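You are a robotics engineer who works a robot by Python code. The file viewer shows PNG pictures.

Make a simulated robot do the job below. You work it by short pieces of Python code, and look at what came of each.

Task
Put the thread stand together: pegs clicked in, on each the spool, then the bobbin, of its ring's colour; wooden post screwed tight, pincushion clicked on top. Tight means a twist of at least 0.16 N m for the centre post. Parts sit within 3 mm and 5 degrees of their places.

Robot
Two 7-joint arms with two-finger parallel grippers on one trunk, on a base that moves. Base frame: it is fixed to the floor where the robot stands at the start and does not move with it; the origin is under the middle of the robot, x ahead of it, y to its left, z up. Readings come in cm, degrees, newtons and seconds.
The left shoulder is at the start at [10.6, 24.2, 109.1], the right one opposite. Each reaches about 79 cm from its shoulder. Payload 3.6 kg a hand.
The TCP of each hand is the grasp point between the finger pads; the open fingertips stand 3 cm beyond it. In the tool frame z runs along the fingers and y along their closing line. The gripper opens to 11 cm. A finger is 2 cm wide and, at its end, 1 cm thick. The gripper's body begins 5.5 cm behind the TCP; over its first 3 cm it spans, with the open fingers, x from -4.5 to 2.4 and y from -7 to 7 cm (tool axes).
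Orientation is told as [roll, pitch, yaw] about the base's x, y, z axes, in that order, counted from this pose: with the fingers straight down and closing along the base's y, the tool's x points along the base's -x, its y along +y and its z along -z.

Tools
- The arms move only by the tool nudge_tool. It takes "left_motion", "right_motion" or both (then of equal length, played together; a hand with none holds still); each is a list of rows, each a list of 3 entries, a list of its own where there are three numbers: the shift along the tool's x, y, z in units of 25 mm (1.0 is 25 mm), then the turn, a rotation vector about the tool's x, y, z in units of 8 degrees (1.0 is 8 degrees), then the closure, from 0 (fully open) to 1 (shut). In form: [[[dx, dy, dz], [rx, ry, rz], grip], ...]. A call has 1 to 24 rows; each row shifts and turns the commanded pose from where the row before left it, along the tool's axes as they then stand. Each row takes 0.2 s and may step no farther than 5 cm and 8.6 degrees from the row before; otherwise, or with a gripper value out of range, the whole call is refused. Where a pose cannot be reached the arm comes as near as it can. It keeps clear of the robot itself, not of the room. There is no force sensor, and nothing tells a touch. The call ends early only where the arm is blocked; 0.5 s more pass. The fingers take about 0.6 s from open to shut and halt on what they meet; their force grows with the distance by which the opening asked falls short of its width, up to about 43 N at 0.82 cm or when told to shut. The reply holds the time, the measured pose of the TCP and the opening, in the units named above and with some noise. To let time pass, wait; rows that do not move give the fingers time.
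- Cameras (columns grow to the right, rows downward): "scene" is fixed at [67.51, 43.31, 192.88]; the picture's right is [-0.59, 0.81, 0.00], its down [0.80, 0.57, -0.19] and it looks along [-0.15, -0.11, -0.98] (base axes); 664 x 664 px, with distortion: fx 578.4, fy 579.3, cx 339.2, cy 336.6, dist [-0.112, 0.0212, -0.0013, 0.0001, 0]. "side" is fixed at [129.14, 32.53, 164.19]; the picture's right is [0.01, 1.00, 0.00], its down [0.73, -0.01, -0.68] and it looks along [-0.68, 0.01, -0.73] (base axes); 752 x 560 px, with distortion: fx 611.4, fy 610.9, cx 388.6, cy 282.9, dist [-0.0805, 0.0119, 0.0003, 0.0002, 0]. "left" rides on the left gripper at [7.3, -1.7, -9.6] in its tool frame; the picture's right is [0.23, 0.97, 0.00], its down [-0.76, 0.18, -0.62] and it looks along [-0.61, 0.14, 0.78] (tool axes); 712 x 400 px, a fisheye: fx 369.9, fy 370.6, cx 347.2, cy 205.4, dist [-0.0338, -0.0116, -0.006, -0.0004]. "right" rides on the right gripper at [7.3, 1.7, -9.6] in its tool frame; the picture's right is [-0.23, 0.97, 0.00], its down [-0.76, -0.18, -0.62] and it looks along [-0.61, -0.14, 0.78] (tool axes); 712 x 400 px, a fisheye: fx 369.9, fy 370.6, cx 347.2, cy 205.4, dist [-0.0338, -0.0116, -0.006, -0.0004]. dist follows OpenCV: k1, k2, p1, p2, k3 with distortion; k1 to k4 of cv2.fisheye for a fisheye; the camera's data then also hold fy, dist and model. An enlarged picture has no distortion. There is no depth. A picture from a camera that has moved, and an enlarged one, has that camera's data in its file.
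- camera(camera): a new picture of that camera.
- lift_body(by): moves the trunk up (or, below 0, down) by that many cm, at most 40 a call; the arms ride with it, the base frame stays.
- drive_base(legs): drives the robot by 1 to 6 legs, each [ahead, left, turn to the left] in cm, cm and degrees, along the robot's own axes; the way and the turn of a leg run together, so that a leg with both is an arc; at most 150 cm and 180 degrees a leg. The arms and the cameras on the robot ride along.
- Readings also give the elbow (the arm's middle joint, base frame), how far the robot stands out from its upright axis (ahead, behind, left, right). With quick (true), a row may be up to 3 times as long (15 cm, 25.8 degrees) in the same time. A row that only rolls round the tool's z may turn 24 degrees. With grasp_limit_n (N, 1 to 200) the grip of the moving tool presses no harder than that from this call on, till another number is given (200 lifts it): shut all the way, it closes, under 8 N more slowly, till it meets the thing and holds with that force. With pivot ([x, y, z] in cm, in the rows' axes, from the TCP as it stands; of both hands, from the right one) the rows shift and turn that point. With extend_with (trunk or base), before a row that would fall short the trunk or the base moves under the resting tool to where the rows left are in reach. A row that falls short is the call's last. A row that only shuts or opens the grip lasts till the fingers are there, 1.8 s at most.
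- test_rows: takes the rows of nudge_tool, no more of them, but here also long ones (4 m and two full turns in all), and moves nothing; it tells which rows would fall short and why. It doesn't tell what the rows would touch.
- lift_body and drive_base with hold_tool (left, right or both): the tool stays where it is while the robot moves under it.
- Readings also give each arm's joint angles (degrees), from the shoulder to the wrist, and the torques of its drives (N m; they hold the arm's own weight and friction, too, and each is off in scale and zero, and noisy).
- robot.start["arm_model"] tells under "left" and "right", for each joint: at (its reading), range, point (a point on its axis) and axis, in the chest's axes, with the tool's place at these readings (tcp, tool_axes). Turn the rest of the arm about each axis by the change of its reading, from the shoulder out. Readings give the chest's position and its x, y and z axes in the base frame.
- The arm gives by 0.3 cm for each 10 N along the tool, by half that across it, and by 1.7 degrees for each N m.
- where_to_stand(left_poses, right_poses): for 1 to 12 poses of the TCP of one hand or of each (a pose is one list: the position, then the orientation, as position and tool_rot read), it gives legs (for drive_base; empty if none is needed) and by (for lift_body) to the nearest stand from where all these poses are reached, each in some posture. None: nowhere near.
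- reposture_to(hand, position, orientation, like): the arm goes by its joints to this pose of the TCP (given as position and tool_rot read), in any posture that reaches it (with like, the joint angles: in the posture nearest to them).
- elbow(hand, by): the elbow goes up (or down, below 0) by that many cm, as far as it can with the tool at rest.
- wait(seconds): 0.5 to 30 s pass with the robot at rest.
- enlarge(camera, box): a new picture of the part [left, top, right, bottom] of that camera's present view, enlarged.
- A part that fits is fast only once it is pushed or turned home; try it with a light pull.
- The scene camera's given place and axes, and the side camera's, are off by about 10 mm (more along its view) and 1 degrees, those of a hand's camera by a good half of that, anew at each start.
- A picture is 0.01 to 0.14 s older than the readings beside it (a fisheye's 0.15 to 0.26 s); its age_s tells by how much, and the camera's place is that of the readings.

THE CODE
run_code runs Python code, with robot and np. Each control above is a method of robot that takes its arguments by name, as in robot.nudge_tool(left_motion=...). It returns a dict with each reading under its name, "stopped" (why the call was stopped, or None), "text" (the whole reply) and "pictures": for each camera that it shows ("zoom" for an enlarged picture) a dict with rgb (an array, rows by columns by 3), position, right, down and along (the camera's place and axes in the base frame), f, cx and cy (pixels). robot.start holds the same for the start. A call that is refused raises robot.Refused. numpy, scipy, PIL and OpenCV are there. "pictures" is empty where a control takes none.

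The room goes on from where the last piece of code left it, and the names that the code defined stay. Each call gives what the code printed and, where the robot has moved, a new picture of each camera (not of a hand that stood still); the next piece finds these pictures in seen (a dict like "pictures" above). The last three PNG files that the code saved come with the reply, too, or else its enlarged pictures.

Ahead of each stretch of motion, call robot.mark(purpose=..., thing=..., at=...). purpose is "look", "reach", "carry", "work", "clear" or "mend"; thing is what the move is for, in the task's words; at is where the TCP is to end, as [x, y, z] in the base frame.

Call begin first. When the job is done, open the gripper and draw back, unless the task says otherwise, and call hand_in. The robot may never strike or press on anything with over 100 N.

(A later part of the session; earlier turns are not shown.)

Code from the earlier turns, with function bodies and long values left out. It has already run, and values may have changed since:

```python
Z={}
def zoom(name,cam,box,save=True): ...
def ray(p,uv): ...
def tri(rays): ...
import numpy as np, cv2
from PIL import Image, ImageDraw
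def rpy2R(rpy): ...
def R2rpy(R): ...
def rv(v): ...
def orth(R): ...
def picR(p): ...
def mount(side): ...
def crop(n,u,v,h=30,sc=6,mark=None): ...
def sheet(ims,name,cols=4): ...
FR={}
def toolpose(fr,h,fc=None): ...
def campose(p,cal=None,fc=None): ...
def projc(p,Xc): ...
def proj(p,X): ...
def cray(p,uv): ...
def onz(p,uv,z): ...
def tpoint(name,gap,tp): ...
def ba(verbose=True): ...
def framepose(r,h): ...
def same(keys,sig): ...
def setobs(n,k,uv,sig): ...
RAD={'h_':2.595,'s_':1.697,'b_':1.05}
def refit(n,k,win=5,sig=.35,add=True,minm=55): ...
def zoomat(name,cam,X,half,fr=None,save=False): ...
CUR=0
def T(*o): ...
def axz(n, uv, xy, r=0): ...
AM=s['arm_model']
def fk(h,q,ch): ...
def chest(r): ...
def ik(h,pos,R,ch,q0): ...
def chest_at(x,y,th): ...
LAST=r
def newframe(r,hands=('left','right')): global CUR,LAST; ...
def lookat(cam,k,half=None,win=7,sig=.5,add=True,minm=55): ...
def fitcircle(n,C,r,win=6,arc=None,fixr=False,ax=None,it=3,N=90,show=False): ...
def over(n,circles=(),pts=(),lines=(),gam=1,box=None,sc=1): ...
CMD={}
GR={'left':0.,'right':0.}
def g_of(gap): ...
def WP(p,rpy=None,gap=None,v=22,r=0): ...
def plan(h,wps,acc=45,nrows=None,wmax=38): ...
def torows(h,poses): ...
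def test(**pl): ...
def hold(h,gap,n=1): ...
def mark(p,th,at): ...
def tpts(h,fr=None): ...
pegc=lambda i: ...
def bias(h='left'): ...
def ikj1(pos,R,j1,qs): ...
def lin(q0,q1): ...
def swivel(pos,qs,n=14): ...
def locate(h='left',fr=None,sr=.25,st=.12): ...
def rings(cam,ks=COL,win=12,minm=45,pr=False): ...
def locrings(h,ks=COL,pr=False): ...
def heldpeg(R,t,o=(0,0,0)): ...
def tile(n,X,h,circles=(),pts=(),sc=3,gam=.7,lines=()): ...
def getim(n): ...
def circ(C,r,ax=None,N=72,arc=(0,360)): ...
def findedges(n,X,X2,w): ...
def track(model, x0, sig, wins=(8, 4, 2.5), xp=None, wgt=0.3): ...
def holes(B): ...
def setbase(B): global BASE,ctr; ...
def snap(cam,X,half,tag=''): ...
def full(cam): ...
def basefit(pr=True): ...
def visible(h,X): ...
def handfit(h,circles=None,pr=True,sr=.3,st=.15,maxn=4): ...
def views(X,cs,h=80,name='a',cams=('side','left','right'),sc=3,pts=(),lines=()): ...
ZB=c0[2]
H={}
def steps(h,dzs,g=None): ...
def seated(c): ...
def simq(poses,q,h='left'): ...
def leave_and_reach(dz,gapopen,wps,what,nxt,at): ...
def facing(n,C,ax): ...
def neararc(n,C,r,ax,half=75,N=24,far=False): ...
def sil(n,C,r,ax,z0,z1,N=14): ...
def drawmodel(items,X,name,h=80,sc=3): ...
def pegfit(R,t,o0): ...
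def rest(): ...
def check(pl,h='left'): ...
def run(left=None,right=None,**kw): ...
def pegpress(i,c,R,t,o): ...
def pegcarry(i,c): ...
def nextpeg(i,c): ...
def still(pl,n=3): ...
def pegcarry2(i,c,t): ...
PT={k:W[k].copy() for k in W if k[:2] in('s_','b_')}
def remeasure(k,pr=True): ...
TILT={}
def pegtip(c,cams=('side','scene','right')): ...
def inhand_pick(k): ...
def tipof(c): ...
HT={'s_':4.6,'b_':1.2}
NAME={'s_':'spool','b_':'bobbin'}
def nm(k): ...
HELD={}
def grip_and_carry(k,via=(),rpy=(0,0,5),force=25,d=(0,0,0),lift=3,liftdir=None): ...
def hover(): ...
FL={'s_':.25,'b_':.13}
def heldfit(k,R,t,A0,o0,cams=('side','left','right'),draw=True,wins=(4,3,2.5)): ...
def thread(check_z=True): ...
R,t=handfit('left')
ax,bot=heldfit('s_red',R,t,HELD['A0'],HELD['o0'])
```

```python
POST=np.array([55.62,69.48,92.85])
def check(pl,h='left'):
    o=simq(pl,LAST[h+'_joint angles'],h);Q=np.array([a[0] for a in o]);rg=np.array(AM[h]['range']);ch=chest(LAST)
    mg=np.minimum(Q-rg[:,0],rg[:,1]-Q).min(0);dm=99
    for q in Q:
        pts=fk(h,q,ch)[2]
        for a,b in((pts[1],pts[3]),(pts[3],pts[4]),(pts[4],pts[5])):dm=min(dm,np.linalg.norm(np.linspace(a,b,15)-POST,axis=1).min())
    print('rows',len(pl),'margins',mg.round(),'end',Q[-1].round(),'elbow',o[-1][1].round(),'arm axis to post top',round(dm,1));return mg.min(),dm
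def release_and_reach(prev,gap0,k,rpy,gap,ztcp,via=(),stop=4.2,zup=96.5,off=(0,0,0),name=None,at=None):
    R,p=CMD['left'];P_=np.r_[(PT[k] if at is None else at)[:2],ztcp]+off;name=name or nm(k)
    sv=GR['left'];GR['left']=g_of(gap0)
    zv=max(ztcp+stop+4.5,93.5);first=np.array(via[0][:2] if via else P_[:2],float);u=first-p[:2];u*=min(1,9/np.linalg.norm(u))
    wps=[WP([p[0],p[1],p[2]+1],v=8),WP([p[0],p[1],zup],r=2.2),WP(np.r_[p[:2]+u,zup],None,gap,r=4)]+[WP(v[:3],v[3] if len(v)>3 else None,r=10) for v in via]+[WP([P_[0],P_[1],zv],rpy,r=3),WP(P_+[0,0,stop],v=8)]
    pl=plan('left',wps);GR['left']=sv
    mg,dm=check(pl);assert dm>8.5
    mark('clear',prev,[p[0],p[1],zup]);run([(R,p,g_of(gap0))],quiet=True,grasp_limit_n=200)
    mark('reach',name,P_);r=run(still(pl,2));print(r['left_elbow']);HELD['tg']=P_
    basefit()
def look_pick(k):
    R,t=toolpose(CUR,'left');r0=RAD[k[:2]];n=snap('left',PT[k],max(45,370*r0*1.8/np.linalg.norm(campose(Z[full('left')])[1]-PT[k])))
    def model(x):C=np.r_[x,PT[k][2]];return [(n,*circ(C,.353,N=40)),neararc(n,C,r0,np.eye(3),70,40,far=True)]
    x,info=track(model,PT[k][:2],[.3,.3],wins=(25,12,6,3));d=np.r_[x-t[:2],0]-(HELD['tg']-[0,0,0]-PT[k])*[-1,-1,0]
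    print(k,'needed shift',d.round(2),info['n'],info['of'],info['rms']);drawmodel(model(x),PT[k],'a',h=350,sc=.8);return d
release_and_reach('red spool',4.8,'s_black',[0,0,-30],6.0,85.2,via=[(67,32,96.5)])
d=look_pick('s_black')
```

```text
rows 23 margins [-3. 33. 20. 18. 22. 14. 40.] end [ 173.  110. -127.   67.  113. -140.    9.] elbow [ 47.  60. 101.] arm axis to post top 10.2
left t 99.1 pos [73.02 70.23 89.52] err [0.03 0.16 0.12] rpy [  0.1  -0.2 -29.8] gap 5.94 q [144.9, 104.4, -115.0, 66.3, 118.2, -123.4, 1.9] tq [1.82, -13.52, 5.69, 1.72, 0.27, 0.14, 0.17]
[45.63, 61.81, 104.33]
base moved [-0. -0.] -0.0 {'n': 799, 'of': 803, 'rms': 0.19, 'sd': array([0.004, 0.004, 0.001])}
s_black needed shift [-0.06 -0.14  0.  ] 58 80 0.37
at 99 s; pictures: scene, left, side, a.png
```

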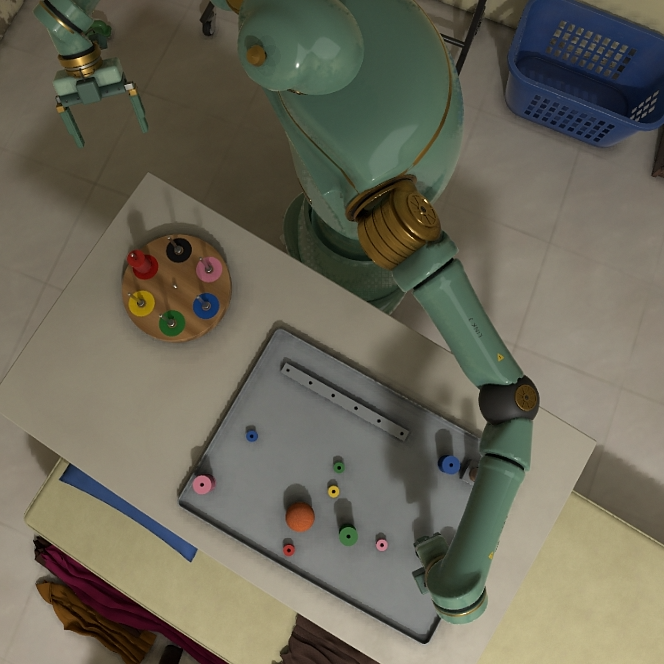

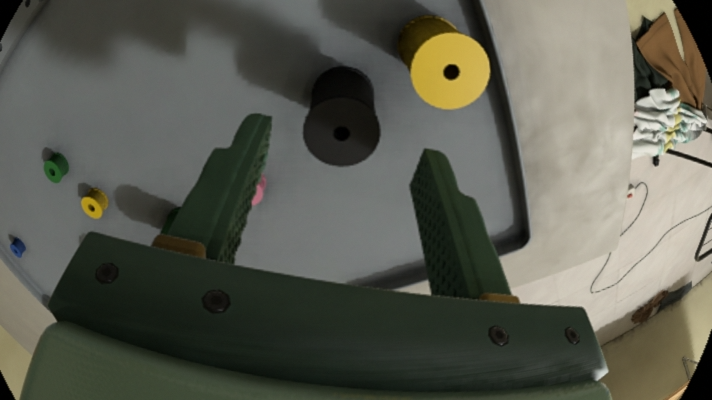

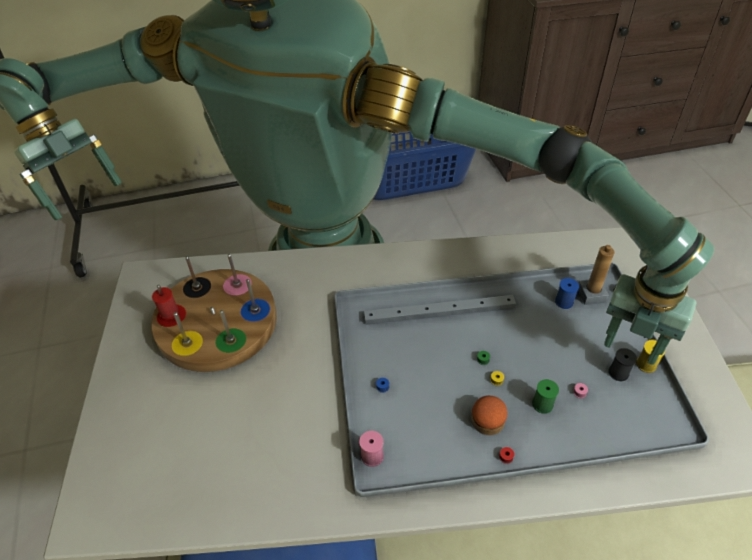

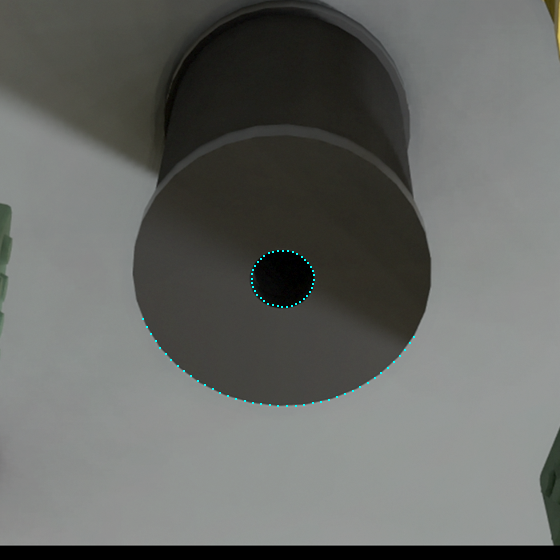

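```python
def descend(d,v=7,gap=None):
    R,p=CMD['left'];tg=np.r_[p[:2]+d[:2],HELD['tg'][2]]
    pl=plan('left',[WP(np.r_[tg[:2],p[2]-.8],v=v),WP(tg,None,gap,v=v)]);mg,dm=check(pl);assert dm>7.5
    return pl
def grip_and_carry(k,pl0,via=(),rpy=(0,0,5),force=25,lift=3):
    R,t,_=pl0[-1];c=k[2:]
    run(pl0+[(R,t,1.0)],grasp_limit_n=force)
    Rt,tt=toolpose(CUR,'left');o0=Rt.T@(PT[k]-tt);A0=R.T.copy();o0[1]=0;HELD.update(k=k,o0=o0,A0=A0)
    w=2*RAD[k[:2]];assert w-.3<LAST['left_finger_gap']<w+.1
    R2=rpy2R(rpy);off=R2@(o0-A0[:,2]*HT[k[:2]]);tg=tipof(c)+[0,0,.5]-off
    mark('carry',nm(k),tg-[0,0,7.4 if k[0]=='s' else 2.8])
    zt=tg[2]+2
    wps=[WP(t+[0,0,1.2],v=7),WP(t+[0,0,lift+3],r=3)]+[WP([v[0],v[1],zt if len(v)<3 else v[2]],v[3] if len(v)>3 else None,r=8) for v in via]+[WP([tg[0],tg[1],zt],rpy,r=1.8),WP(tg,v=5)]
    pl=plan('left',wps);mg,dm=check(pl);assert dm>7.5;r=run(still(pl));print(r['left_elbow'])
    return hover()
grip_and_carry('s_black',descend(d),via=[(69,50),(64,20)],rpy=(0,0,3),lift=7)
```

```text
rows 4 margins [ 24.  41.  24.  64.  47.  43. 169.] end [ 146.  106. -123.   66.  115. -113.   -3.] elbow [ 45.  62. 104.] arm axis to post top 10.9
left t 101.9 pos [73.06 69.89 85.26] err [ 0.13 -0.05  0.06] rpy [ -0.    0.  -29.7] gap 3.29 q [143.7, 105.3, -122.1, 66.6, 115.3, -112.4, -3.1] tq [2.89, -13.02, 5.53, 1.16, 0.17, 0.1, 0.17]
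rows 22 margins [27. 38. 27. 17. 16. 21. 27.] end [ 124.   15. -100.  104.  137.  -97.  145.] elbow [ 63.  25. 119.] arm axis to post top 11.7
left t 107.5 pos [55.26 -2.94 95.82] err [ 0.2  -0.03 -0.11] rpy [-0.2 -0.   2.8] gap 3.29 q [122.6, 14.9, -99.6, 104.4, 135.9, -97.4, 145.2] tq [14.63, 0.47, 6.43, -2.21, 0.25, 0.12, 0.08]
[63.5, 24.98, 118.5]
left fit [55.194 -2.96  95.95 ] [ 0.12 -0.08  2.89] corr [ 0.34 -0.04  0.1 ] [-0.07 -0.02  0.13] 368 419 0.4 [0.032 0.028 0.023]
right fit [ 45.942 -22.068  99.413] [ -0.06 -32.23  50.05] corr [ 0.19 -0.12  0.05] [-0.09 -0.   -0.03] 412 562 0.47 [0.037 0.03  0.035]
in hand [0.142 0.008 0.469] tilt [-0.22  0.29] axis [ 0.23 -0.33] 135 185 0.39
to tip [-0.131  0.012 -0.37 ]
at 108 s; pictures: scene, left, side, a.png
```

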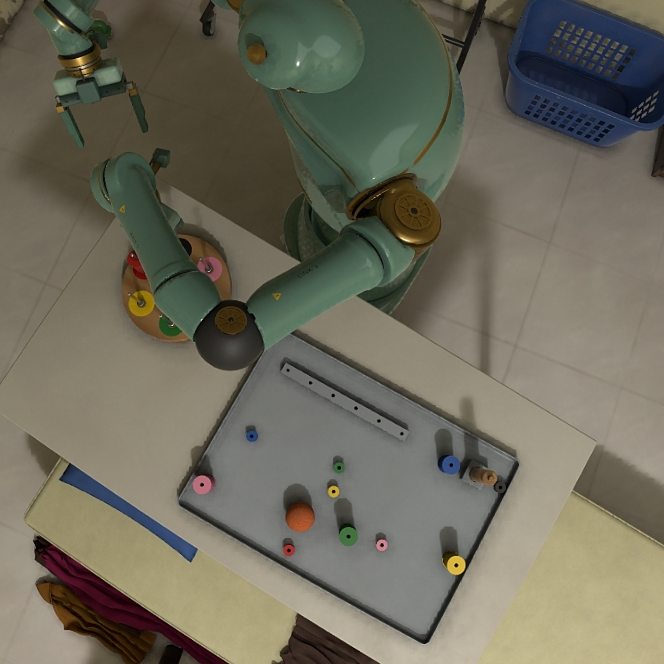

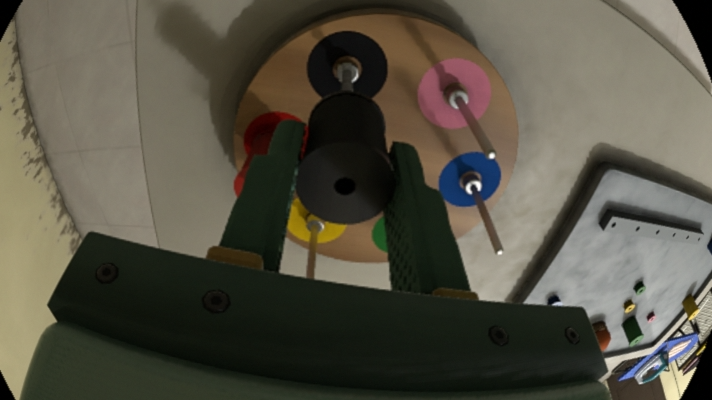

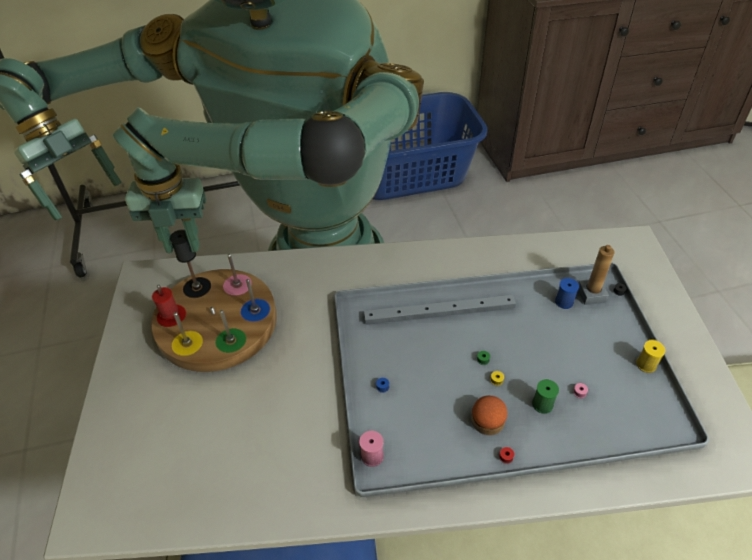

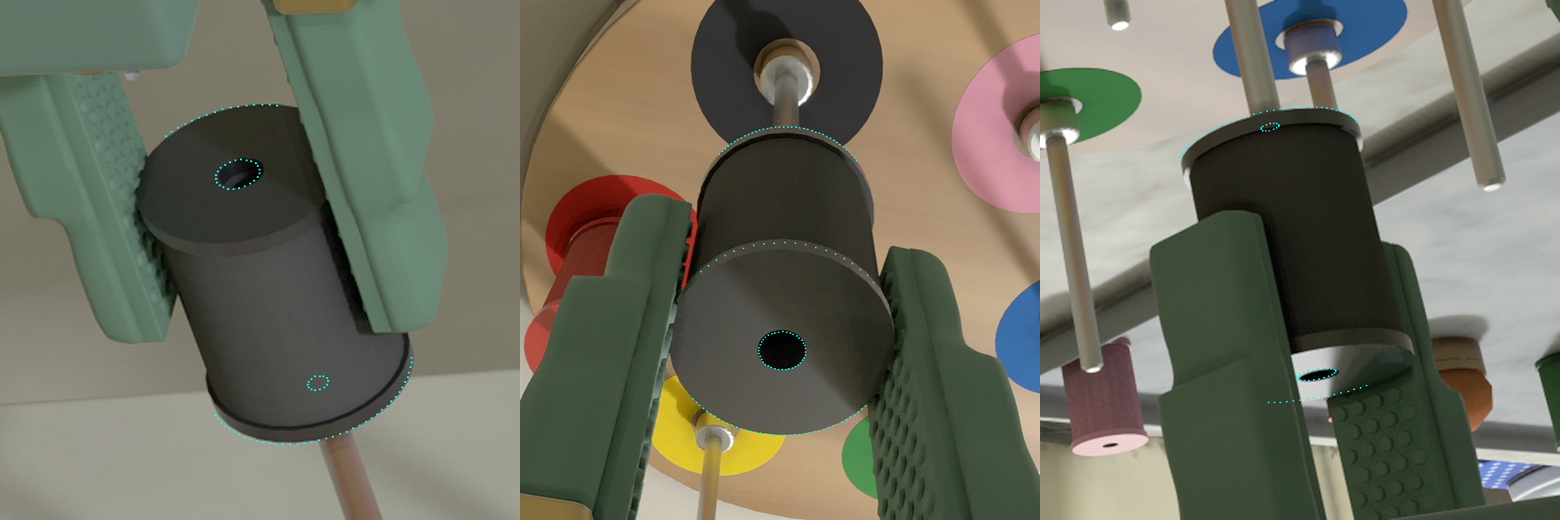

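```python
HT['s_']=4.57
if thread():
    release_and_reach('black spool',4.8,'s_yellow',[0,0,-30],6.0,85.3,via=[(66,32,96.5)])
    d=look_pick('s_yellow')
```

```text
engaged: err [ 0.15 -0.11  0.11] before 0.02 [14.31, 0.35, 6.44, -1.42, 0.13, 0.19, 0.15]
left t 110.2 pos [55.28 -3.04 88.72] err [ 0.31 -0.11  0.05] rpy [-0.2 -0.1  2.9] gap 3.29 q [114.6, 14.1, -103.7, 105.2, 124.2, -91.4, 145.1] tq [14.21, 0.74, 6.54, -0.56, 0.11, 0.23, 0.16]
rows 24 margins [ 3. 37. 25. 14. 22. 15. 27.] end [ 167.  106. -122.   54.  108. -132.   -7.] elbow [ 47.  61. 103.] arm axis to post top 11.1
left t 116.6 pos [71.7  75.19 89.57] err [ 0.3  -0.05  0.07] rpy [  0.1   0.1 -29.8] gap 6.01 q [146.4, 102.8, -115.1, 54.0, 114.5, -121.3, -10.4] tq [1.84, -13.57, 4.76, 2.33, 0.11, 0.15, 0.18]
[45.97, 61.78, 105.34]
base moved [-0. -0.] 0.0 {'n': 777, 'of': 783, 'rms': 0.2, 'sd': array([0.004, 0.004, 0.001])}
s_yellow needed shift [-0.26  0.09  0.  ] 40 80 0.24
at 117 s; pictures: scene, left, side, a.png
```

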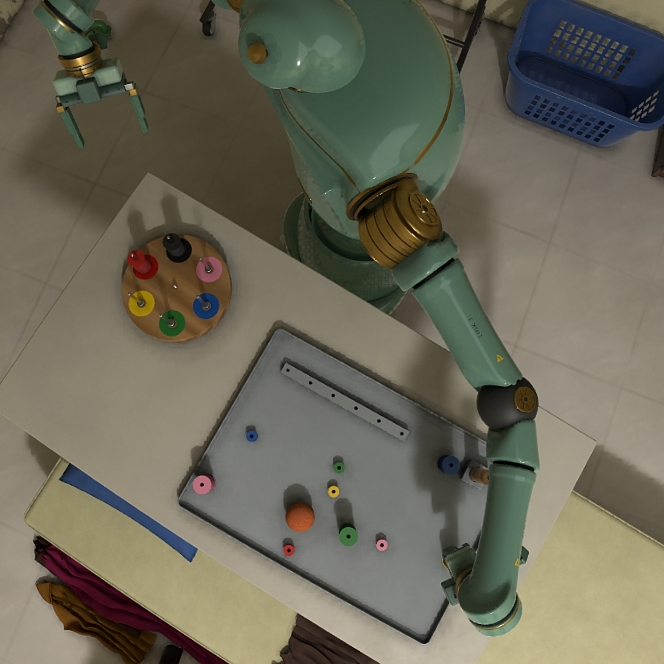

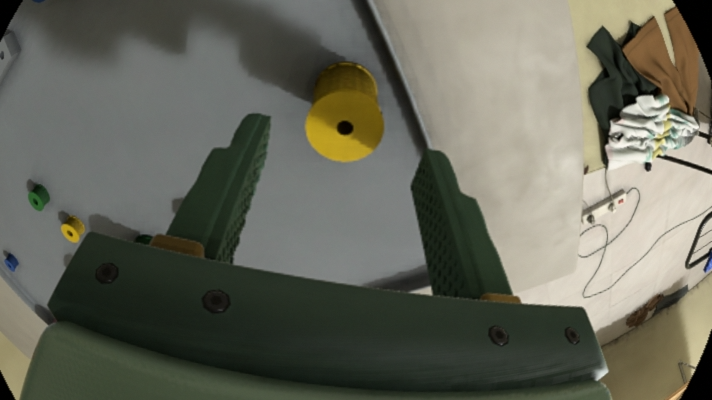

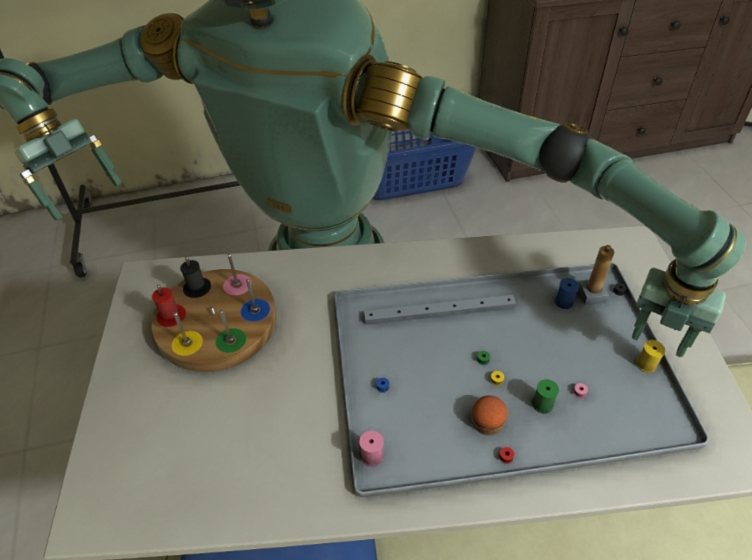

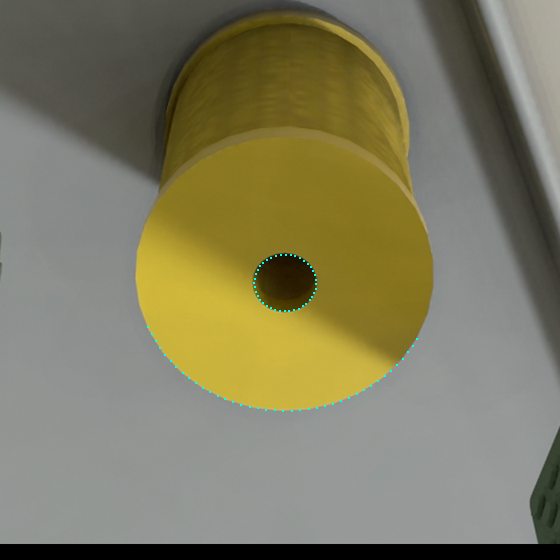

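```python
a=snap('side',np.array([86.4,80.2,81]),14,'c1');b=snap('scene',np.array([86.4,80.2,81]),14,'c2');c_=snap('side',np.array([93,27.3,81]),14,'c3');d_=snap('scene',np.array([93,27.3,81]),14,'c4')
sheet([over(n,gam=.7).crop((0,0,752,664)) for n in(a,b,c_,d_)],'a',2)
```

```text
at 117 s; pictures: a.png
```

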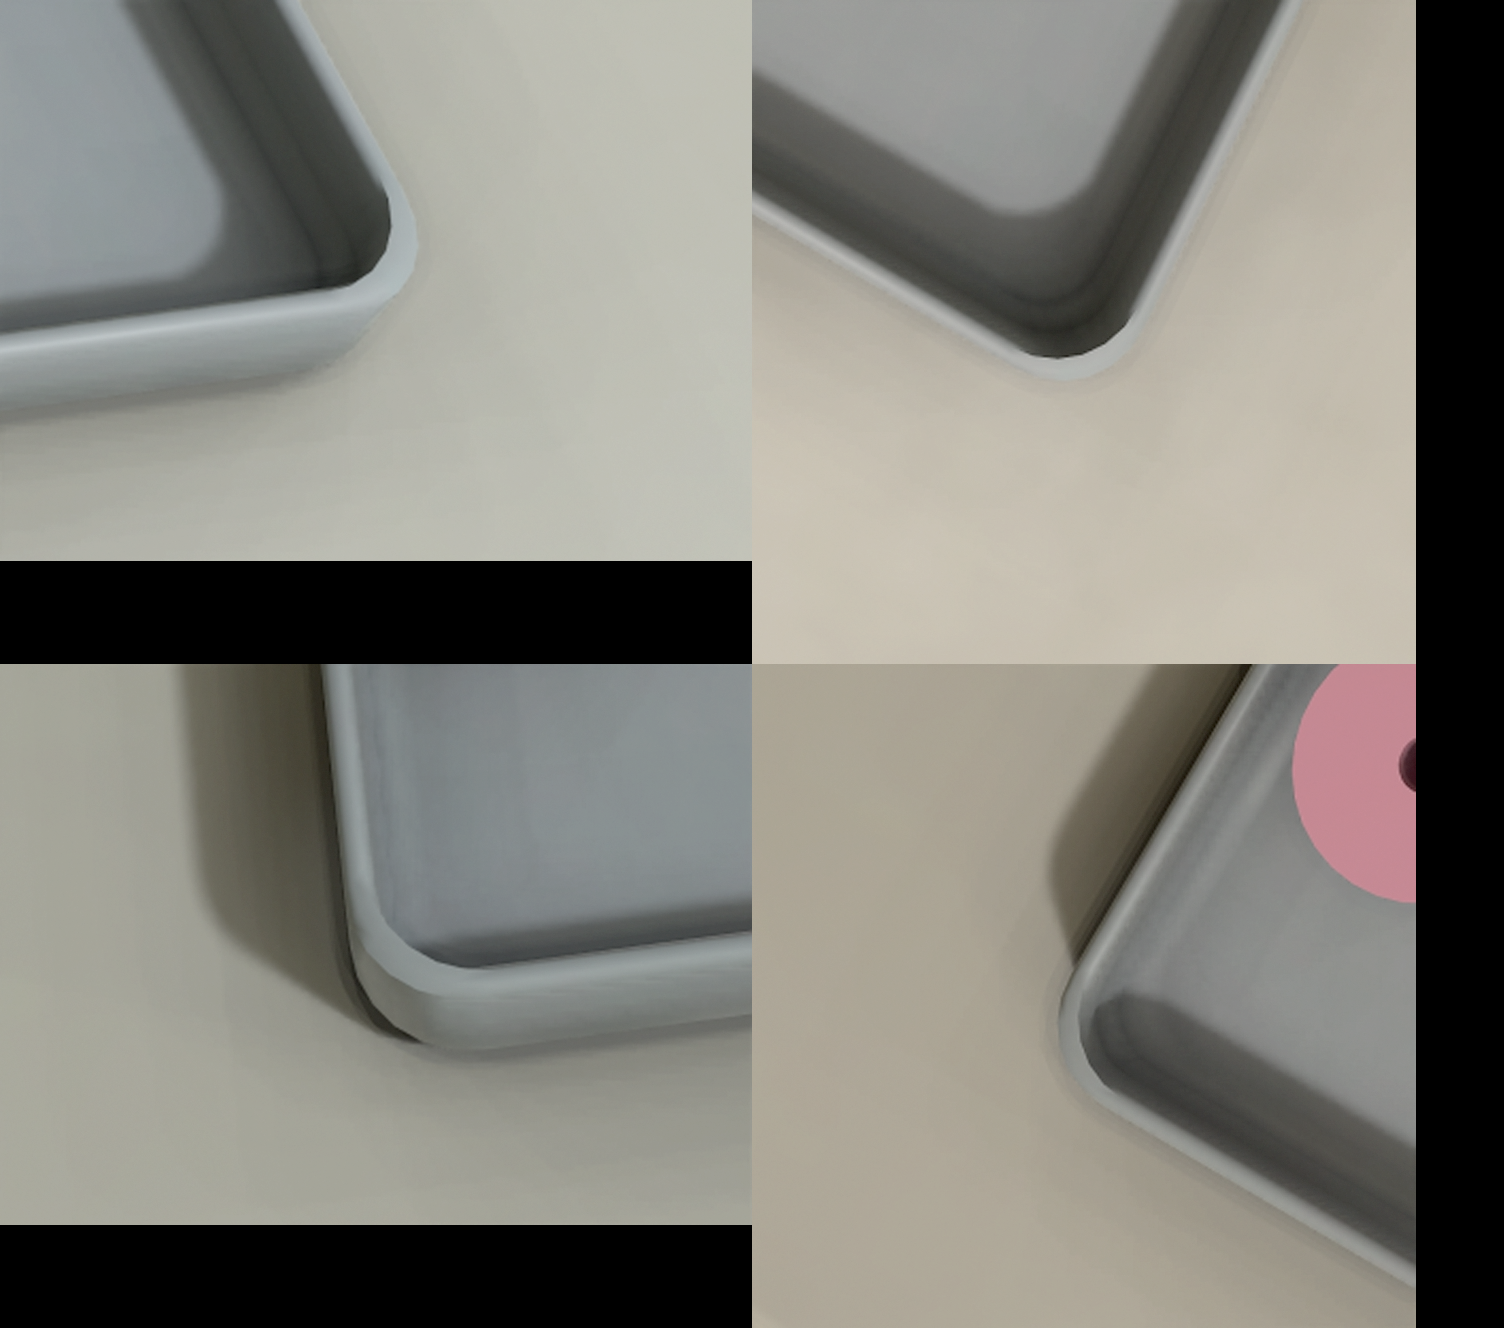

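```python
print(T((a,385,189),(b,1131-752,317)),T((a,348,286),(b,1028-752,353)),T((c_,476,968-664),(d_,1106-752,1086-664)))
for z in(81.7,81.9,82.1):
    print(z,[onz(a,uv,z).round(2) for uv in[(385,189),(348,286)]],[onz(b,uv,z).round(2) for uv in[(379,317),(276,353)]])
```

```text
(array([85.76, 80.21, 81.72]), array([0.01, 0.01])) (array([86.85, 79.4 , 81.77]), array([0., 0.])) (array([93.47, 28.2 , 81.77]), array([0.02, 0.02]))
81.7 [array([85.75, 80.21, 81.7 ]), array([86.81, 79.45, 81.7 ])] [array([85.77, 80.23, 81.7 ]), array([86.86, 79.42, 81.7 ])]
81.9 [array([85.86, 80.1 , 81.9 ]), array([86.92, 79.33, 81.9 ])] [array([85.73, 80.16, 81.9 ]), array([86.83, 79.36, 81.9 ])]
82.1 [array([85.96, 79.98, 82.1 ]), array([87.02, 79.22, 82.1 ])] [array([85.7 , 80.09, 82.1 ]), array([86.79, 79.29, 82.1 ])]
at 117 s; pictures: none, as the robot has not moved
```

```python
def sync(f=.6,h='left'):
    R,t=CMD[h];CMD[h]=(R,t+f*(toolpose(CUR,h)[1]-t))
sync(.7)
grip_and_carry('s_yellow',descend(d),via=[(69,52),(68,20)],rpy=(0,0,7),lift=7)
```

```text
rows 4 margins [ 23.  43.  23.  51.  50.  44. 156.] end [ 147.  104. -124.   53.  113. -111.  -16.] elbow [ 46.  62. 104.] arm axis to post top 11.1
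left t 119.0 pos [71.27 75.28 85.28] err [-0.09 -0.01 -0.02] rpy [  0.   -0.2 -29.8] gap 3.31 q [145.5, 104.4, -122.2, 53.8, 113.5, -110.9, -15.9] tq [1.0, -14.16, 4.76, 1.26, 0.27, 0.17, 0.2]
rows 23 margins [25. 39. 27. 22. 19. 20. 43.] end [ 119.   19. -101.   85.  137. -103.  129.] elbow [ 65.  27. 117.] arm axis to post top 11.8
left t 124.8 pos [67.42 -2.01 96.01] err [-0.08 -0.03  0.1 ] rpy [ 0.2 -0.1  6.8] gap 3.31 q [116.3, 19.7, -95.9, 85.5, 136.3, -108.6, 132.7] tq [16.82, 0.27, 6.38, -1.76, 0.26, 0.12, 0.11]
[65.0, 26.71, 114.9]
left fit [67.372 -2.004 96.116] [ 0.14 -0.02  6.72] corr [-0.02  0.03 -0.09] [-0.05  0.01  0.11] 350 391 0.49 [0.024 0.027 0.02 ]
right fit [ 45.957 -22.163  99.481] [  0.12 -32.22  50.04] corr [0.24 0.04 0.09] [-0.08 -0.1   0.03] 336 411 0.53 [0.053 0.057 0.065]
in hand [-0.109 -0.     0.352] tilt [-0.21 -1.63] axis [-1.59 -0.55] 191 234 0.44
to tip [ 0.029 -0.019 -0.686]
at 125 s; pictures: scene, left, side, a.png
```

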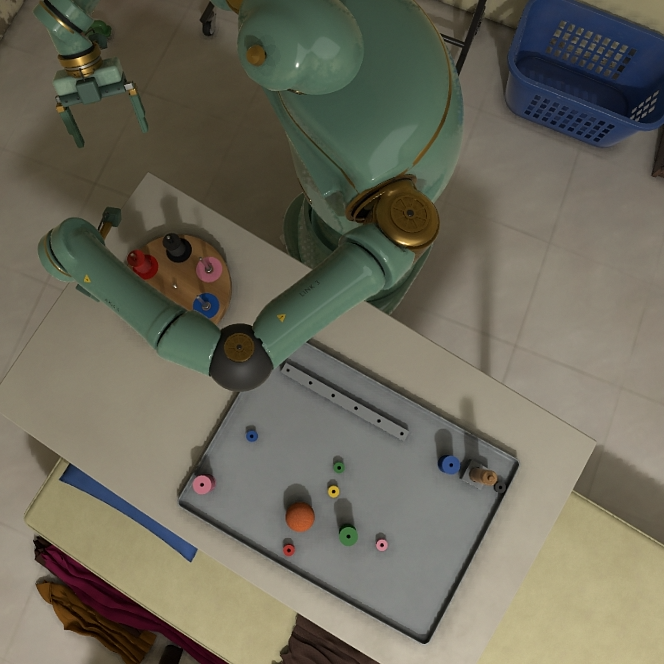

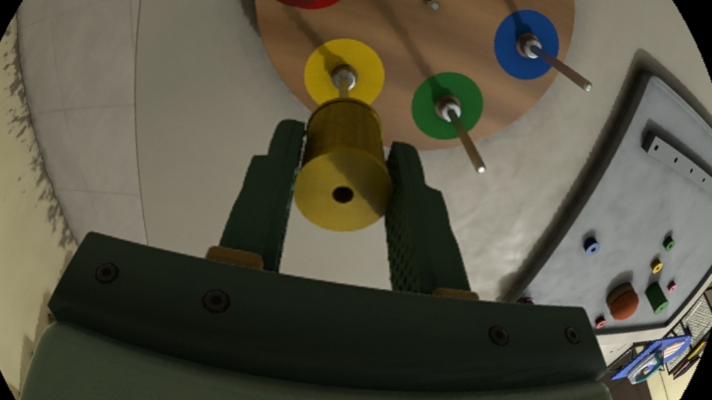

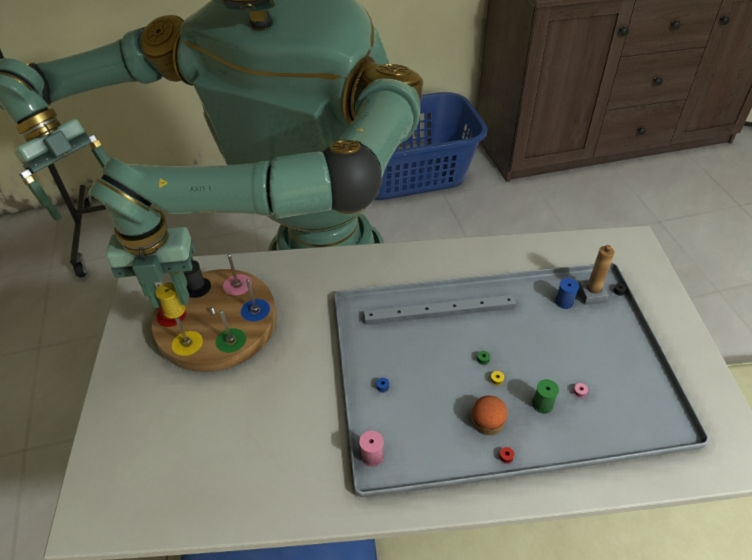

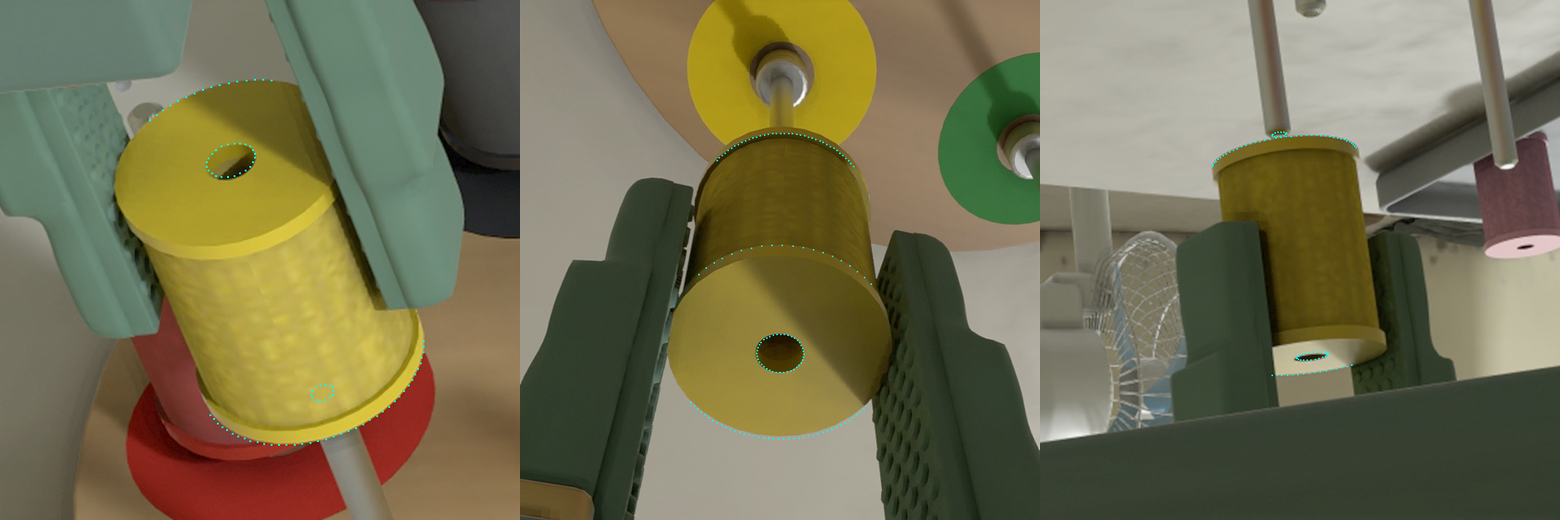

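```python
def heldfit(k,R,t,A0,o0,cams=('side','left','right'),draw=True,wins=(3,2.5,2)):
    r0=RAD[k[:2]];h=HT[k[:2]];fl=FL[k[:2]];Xm=t+R@(o0-A0[:,2]*h/2)
    ns=[snap(c,Xm,{'side':25,'left':105 if k[0]=='s' else 60,'right':50 if k[0]=='s' else 34}[c]) for c in cams]
    def geo(x):
        ax=R@rv([x[3],x[4],0])@A0;top=t+R@(o0+x[:3]);return ax,top,top-ax[:,2]*h
    def m0(x):
        ax,top,bot=geo(np.r_[x,0,0]);it=[]
        for n in ns:
            it+=[(n,*circ(top,.353,ax,40))] if n!='right_t' else []
            it+=[neararc(n,top,r0,ax,45,40,far=True)] if n=='left_t' else []
        return it
    def model(x):
        ax,top,bot=geo(x);it=[];u=ax[:,2]*fl
        for n in ns:
            if n=='left_t':it+=[neararc(n,top,r0,ax,55,40,far=True),(n,*circ(top,.353,ax,40)),neararc(n,bot,r0,ax,50,40),neararc(n,bot+u,r0,ax,45,30),neararc(n,top-u,r0,ax,50,20)]
            else:it+=[neararc(n,bot,r0,ax,80,40),(n,*circ(top,.353,ax,24)),neararc(n,top,r0,ax,35,16,far=True),neararc(n,top-u,r0,ax,40,16)]
        return it
    x,info=track(m0,np.zeros(3),[.2,.1,.15],wins=(25,12,6,3));best=None
    for ty in(0,-.6,.6,-1.3,1.3):
        y,info=track(model,np.r_[x,0,np.radians(ty)],[.2,.1,.15,.01,.02],wins=wins,xp=np.zeros(5));sc=info['n']-8*abs(np.degrees(y[4]))
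        if best is None or sc>best[2]:best=(y,info,sc)
    x,info,_=best;ax,top,bot=geo(x)
    print('in hand',(o0+x[:3]).round(3),'tilt',np.degrees(x[3:]).round(2),'axis',np.degrees(ax[:2,2]).round(2),info['n'],info['of'],info['rms'])
    if draw:
        it=model(x)+[(n,*circ(tipof(k[2:]),.17,None,14)) for n in ns if n!='left_t'];ims=[]
        for n in ns:
            im=over(n,gam=.65);d=ImageDraw.Draw(im)
            for i in it:
                if i[0]==n:
                    for a,b in proj(n,i[1]):d.rectangle((round(a),round(b),round(a)+1,round(b)+1),fill=(0,255,255))
            w,hh=im.size;ims.append(im.crop(((w-hh)//2,0,(w+hh)//2,hh)).resize((480,480),Image.LANCZOS))
        sheet(ims,'a',len(ims))
    return ax,bot
hover()
```

```text
left fit [67.372 -2.005 96.115] [ 0.15 -0.02  6.72] corr [-0.02  0.03 -0.09] [-0.05  0.01  0.11] 352 393 0.49 [0.024 0.027 0.02 ]
right fit [ 45.961 -22.166  99.486] [  0.14 -32.21  50.04] corr [0.25 0.06 0.1 ] [-0.07 -0.1   0.03] 332 409 0.52 [0.056 0.057 0.067]
in hand [-0.109 -0.     0.352] tilt [-0.21 -1.66] axis [-1.63 -0.55] 210 245 0.48
to tip [ 0.026 -0.019 -0.685]
at 125 s; pictures: a.png
```

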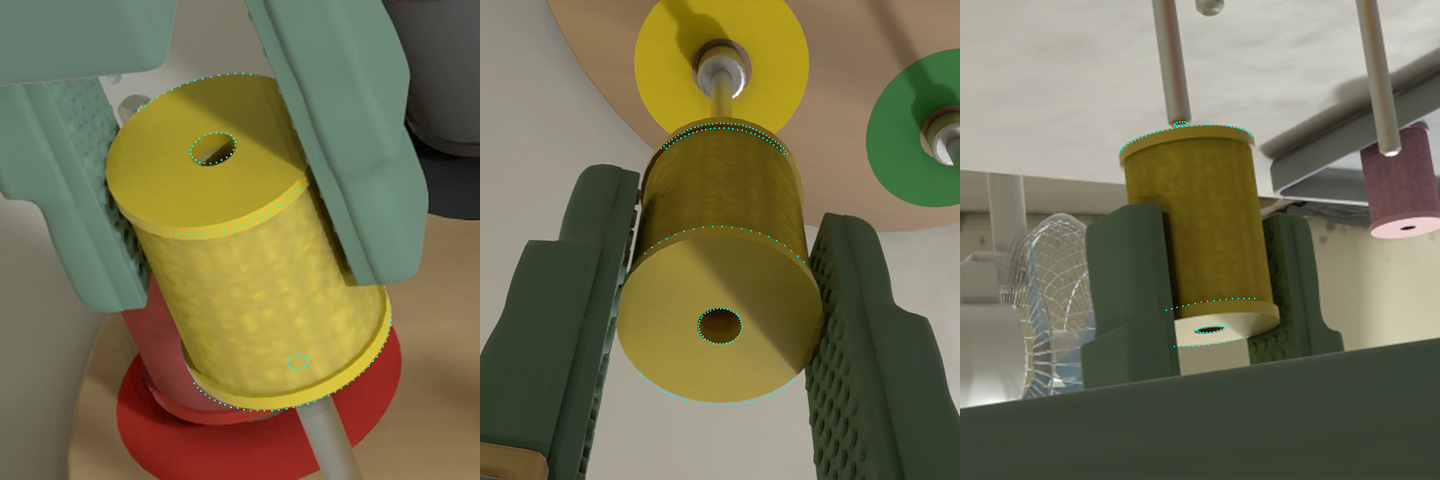

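```python
R,t=HELD['R'],HELD['t'];ax=R@HELD['A0'];top=t+R@[-.105,0,.352];bot=top-ax[:,2]*4.57
it=[neararc(n,b_,1.697,ax,80,40) for n in('side_t','left_t','right_t') for b_ in(bot,bot+ax[:,2]*.25)]
ims=[]
for n in('side_t','left_t','right_t'):
    X=neararc(n,bot,1.697,ax,1,1)[1][0];u,v=proj(n,X)[0];x0,y0=int(u-120),int(v-60);im=over(n,gam=.8,box=(x0,y0,x0+240,y0+120),sc=3);d=ImageDraw.Draw(im)
    for i in it:
        if i[0]==n:
            for a,b in (proj(n,i[1])-[x0,y0]+.5)*3-.5:d.rectangle((round(a),round(b),round(a)+1,round(b)+1),fill=(0,0,255))
    ims.append(im)
sheet(ims,'a',2);print(tipof('yellow')-bot)
```

```text
[ 0.15984886  0.01374897 -0.68280804]
at 125 s; pictures: a.png
```

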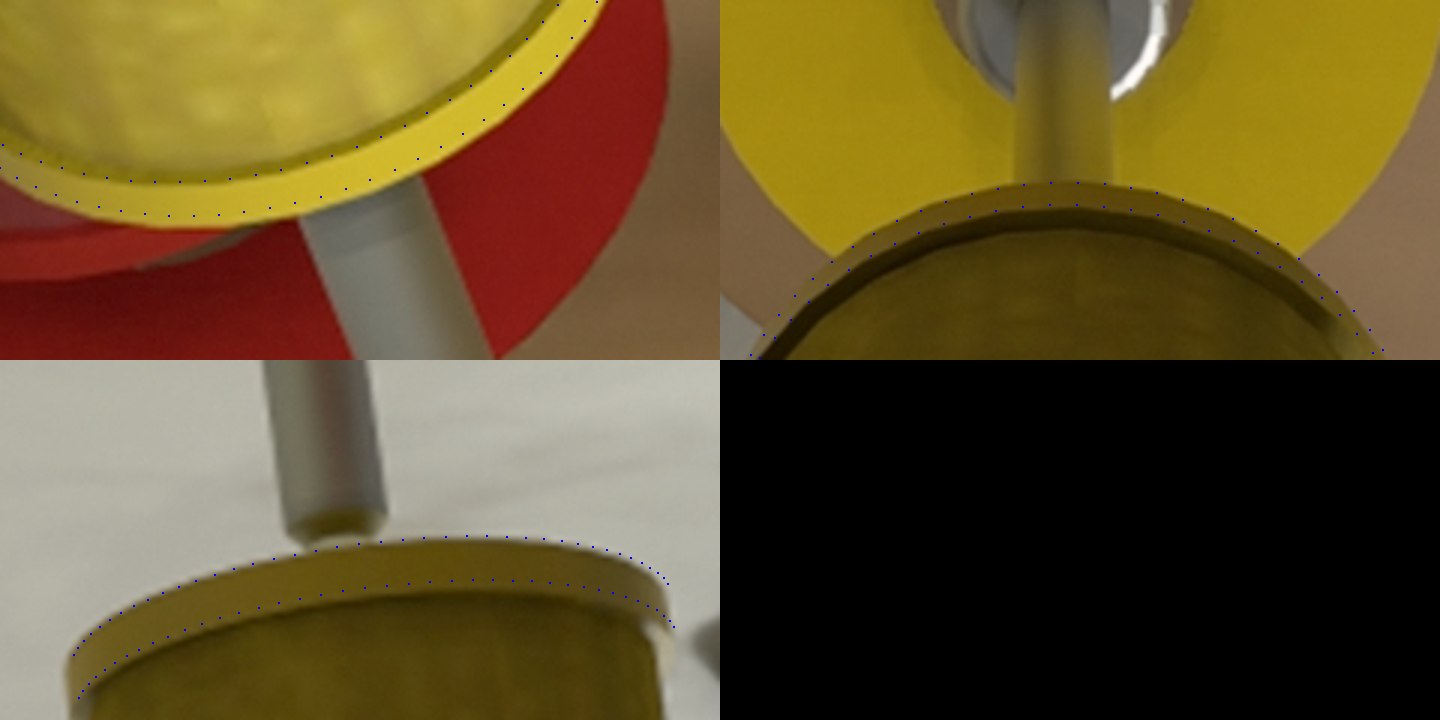

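```python
FL['s_']=.3
import inspect
HELD['bot']=bot+[.03,0,-.02]
def heldfit(k,R,t,A0,o0,cams=('side','left','right'),draw=True,wins=(3,2.5,2)):
    r0=RAD[k[:2]];h=HT[k[:2]];fl=FL[k[:2]];Xm=t+R@(o0-A0[:,2]*h/2)
    ns=[snap(c,Xm,{'side':25,'left':105 if k[0]=='s' else 60,'right':50 if k[0]=='s' else 34}[c]) for c in cams]
    def geo(x):
        ax=R@rv([x[3],x[4],0])@A0;top=t+R@(o0+x[:3]);return ax,top,top-ax[:,2]*h
    def m0(x):
        ax,top,bot=geo(np.r_[x,0,0]);it=[]
        for n in ns:
            it+=[(n,*circ(top,.353,ax,40))] if n!='right_t' else []
            it+=[neararc(n,top,r0,ax,45,40,far=True)] if n=='left_t' else []
        return it
    def model(x):
        ax,top,bot=geo(x);it=[];u=ax[:,2]*fl
        for n in ns:
            if n=='left_t':it+=[neararc(n,top,r0,ax,55,40,far=True),(n,*circ(top,.353,ax,40)),neararc(n,bot,r0,ax,50,40),neararc(n,bot+u,r0,ax,45,30),neararc(n,top-u,r0,ax,50,20)]
            else:it+=[neararc(n,bot,r0,ax,80,40),(n,*circ(top,.353,ax,24)),neararc(n,top,r0,ax,35,16,far=True),neararc(n,top-u,r0,ax,40,16)]
        return it
    x,info=track(m0,np.zeros(3),[.2,.1,.15],wins=(25,12,6,3))
    x,info=track(model,np.r_[x,0,0],[.2,.1,.15,.002,.002],wins=wins,xp=np.zeros(5));ax,top,bot=geo(x)
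    print('in hand',(o0+x[:3]).round(3),'tilt',np.degrees(x[3:]).round(2),'axis',np.degrees(ax[:2,2]).round(2),info['n'],info['of'],info['rms'])
    if draw:
        it=model(x)+[(n,*circ(tipof(k[2:]),.17,None,14)) for n in ns if n!='left_t'];ims=[]
        for n in ns:
            im=over(n,gam=.65);d=ImageDraw.Draw(im)
            for i in it:
                if i[0]==n:
                    for a,b in proj(n,i[1]):d.rectangle((round(a),round(b),round(a)+1,round(b)+1),fill=(0,255,255))
            w,hh=im.size;ims.append(im.crop(((w-hh)//2,0,(w+hh)//2,hh)).resize((480,480),Image.LANCZOS))
        sheet(ims,'a',len(ims))
    return ax,bot
if thread():
    release_and_reach('yellow spool',4.8,'s_pink',[0,0,0],6.0,85.3)
    d=look_pick('s_pink')
```

```text
engaged: err [-0.03 -0.1   0.22] before 0.21 [17.13, -0.61, 6.6, -1.08, 0.22, 0.12, 0.15]
left t 128.0 pos [67.53 -2.05 88.53] err [-0.17 -0.04  0.17] rpy [ 0.3 -0.1  6.8] gap 3.31 q [107.9, 19.9, -97.6, 86.5, 125.2, -101.4, 130.3] tq [17.04, -0.3, 6.35, 0.0, 0.22, 0.22, 0.11]
rows 14 margins [53. 43. 50. 54. 28. 47. 41.] end [ 102.   56.  -88.   70.  124. -110.   76.] elbow [ 63.  46. 108.] arm axis to post top 29.5
left t 131.9 pos [87.2  29.48 89.57] err [-0.07  0.11  0.07] rpy [ 0.  -0.1  0.1] gap 5.93 q [102.4, 56.0, -87.5, 70.5, 124.4, -110.3, 76.1] tq [15.44, 0.06, 6.22, 0.56, 0.19, 0.16, 0.22]
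[62.99, 45.84, 108.31]
base moved [-0. -0.] 0.0 {'n': 735, 'of': 749, 'rms': 0.22, 'sd': array([0.004, 0.004, 0.001])}
s_pink needed shift [-0.03 -0.11  0.  ] 51 75 0.51
at 132 s; pictures: scene, left, side, a.png
```

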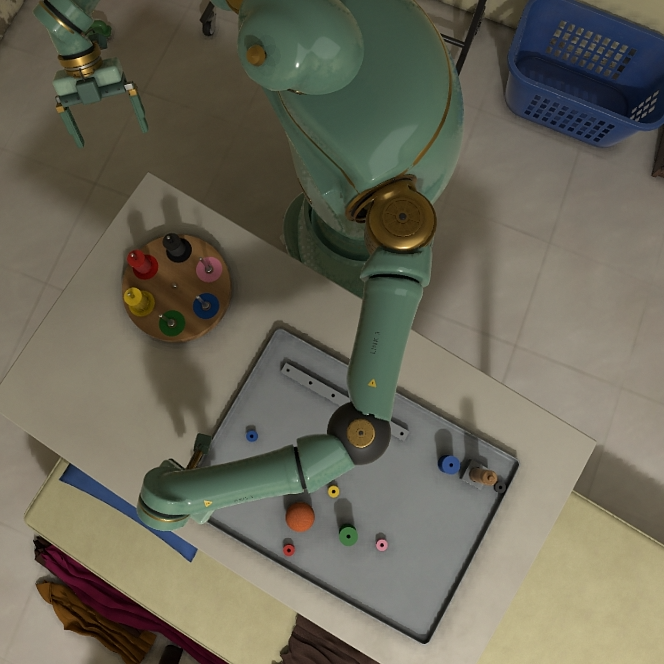

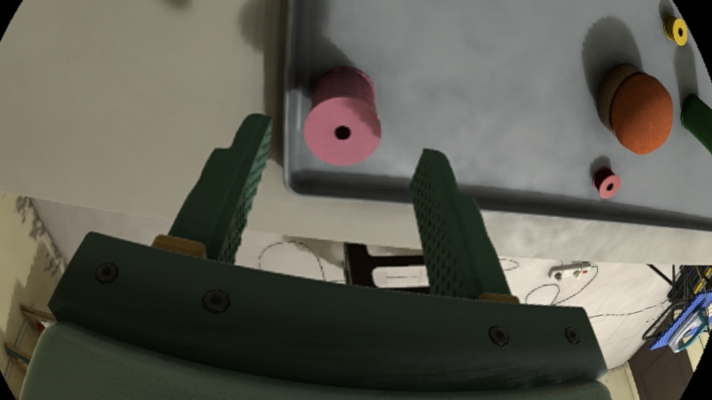

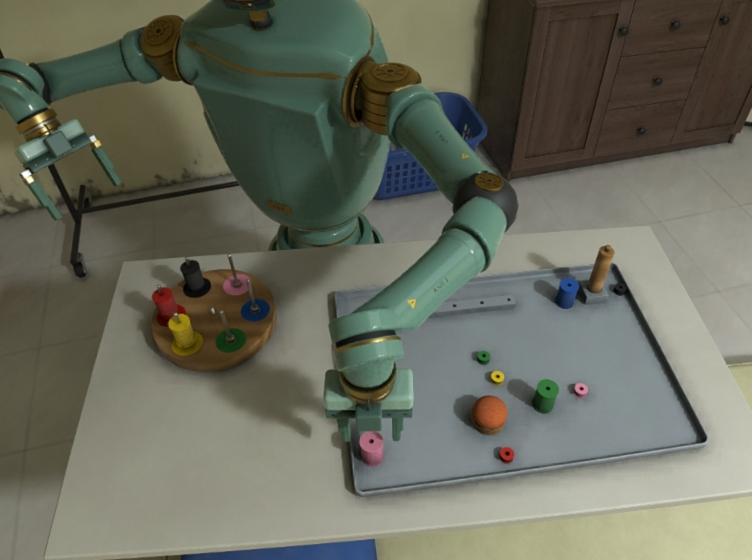

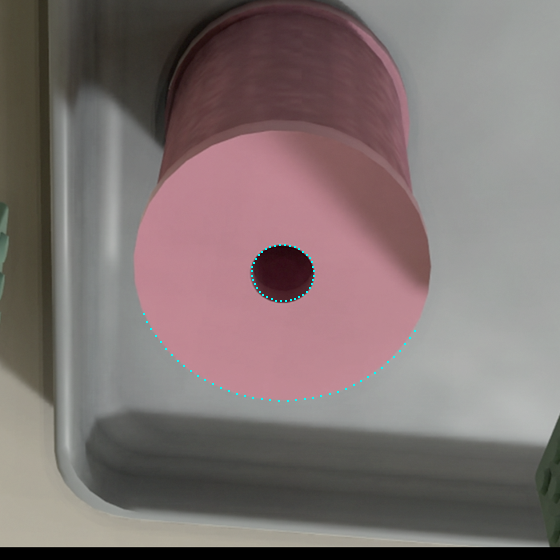

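```python
grip_and_carry('s_pink',descend(d),via=[(74,19)],rpy=(0,0,-3),lift=5)
```

```text
rows 4 margins [69. 78. 60. 67. 41. 55. 97.] end [  97.   55.  -87.   69.  120. -103.   72.] elbow [ 63.  45. 107.] arm axis to post top 28.8
left t 134.5 pos [87.08 29.34 85.3 ] err [-0.17  0.08 -0.  ] rpy [0.  0.1 0.1] gap 3.24 q [97.1, 55.5, -87.1, 70.1, 119.9, -103.9, 73.1] tq [13.85, 1.12, 5.7, 0.49, 0.21, 0.15, 0.17]
rows 14 margins [48. 51. 52. 24. 24. 46. 25.] end [ 120.   28.  -95.  120.  136. -103.  147.] elbow [ 65.  31. 117.] arm axis to post top 28.9
left t 138.0 pos [54.19  4.45 96.1 ] err [-0.14  0.01  0.18] rpy [-0.2  0.2 -2.9] gap 3.25 q [119.5, 27.7, -94.4, 120.7, 135.5, -102.9, 147.1] tq [13.06, 0.21, 6.0, -1.6, 0.27, 0.17, 0.09]
[65.24, 31.46, 116.84]
left fit [54.116  4.52  96.201] [-0.1   0.13 -2.9 ] corr [ 0.12 -0.06  0.02] [-0.07  0.07  0.1 ] 271 328 0.47 [0.041 0.039 0.04 ]
right fit [ 45.925 -22.119  99.457] [  0.09 -32.26  50.1 ] corr [ 0.26 -0.01  0.12] [-0.11 -0.06  0.01] 315 387 0.51 [0.064 0.078 0.085]
in hand [-0.244  0.     0.548] tilt [0.   0.01] axis [0.15 0.09] 200 245 0.41
to tip [ 0.18  -0.072 -0.573]
at 138 s; pictures: scene, left, side, a.png
```

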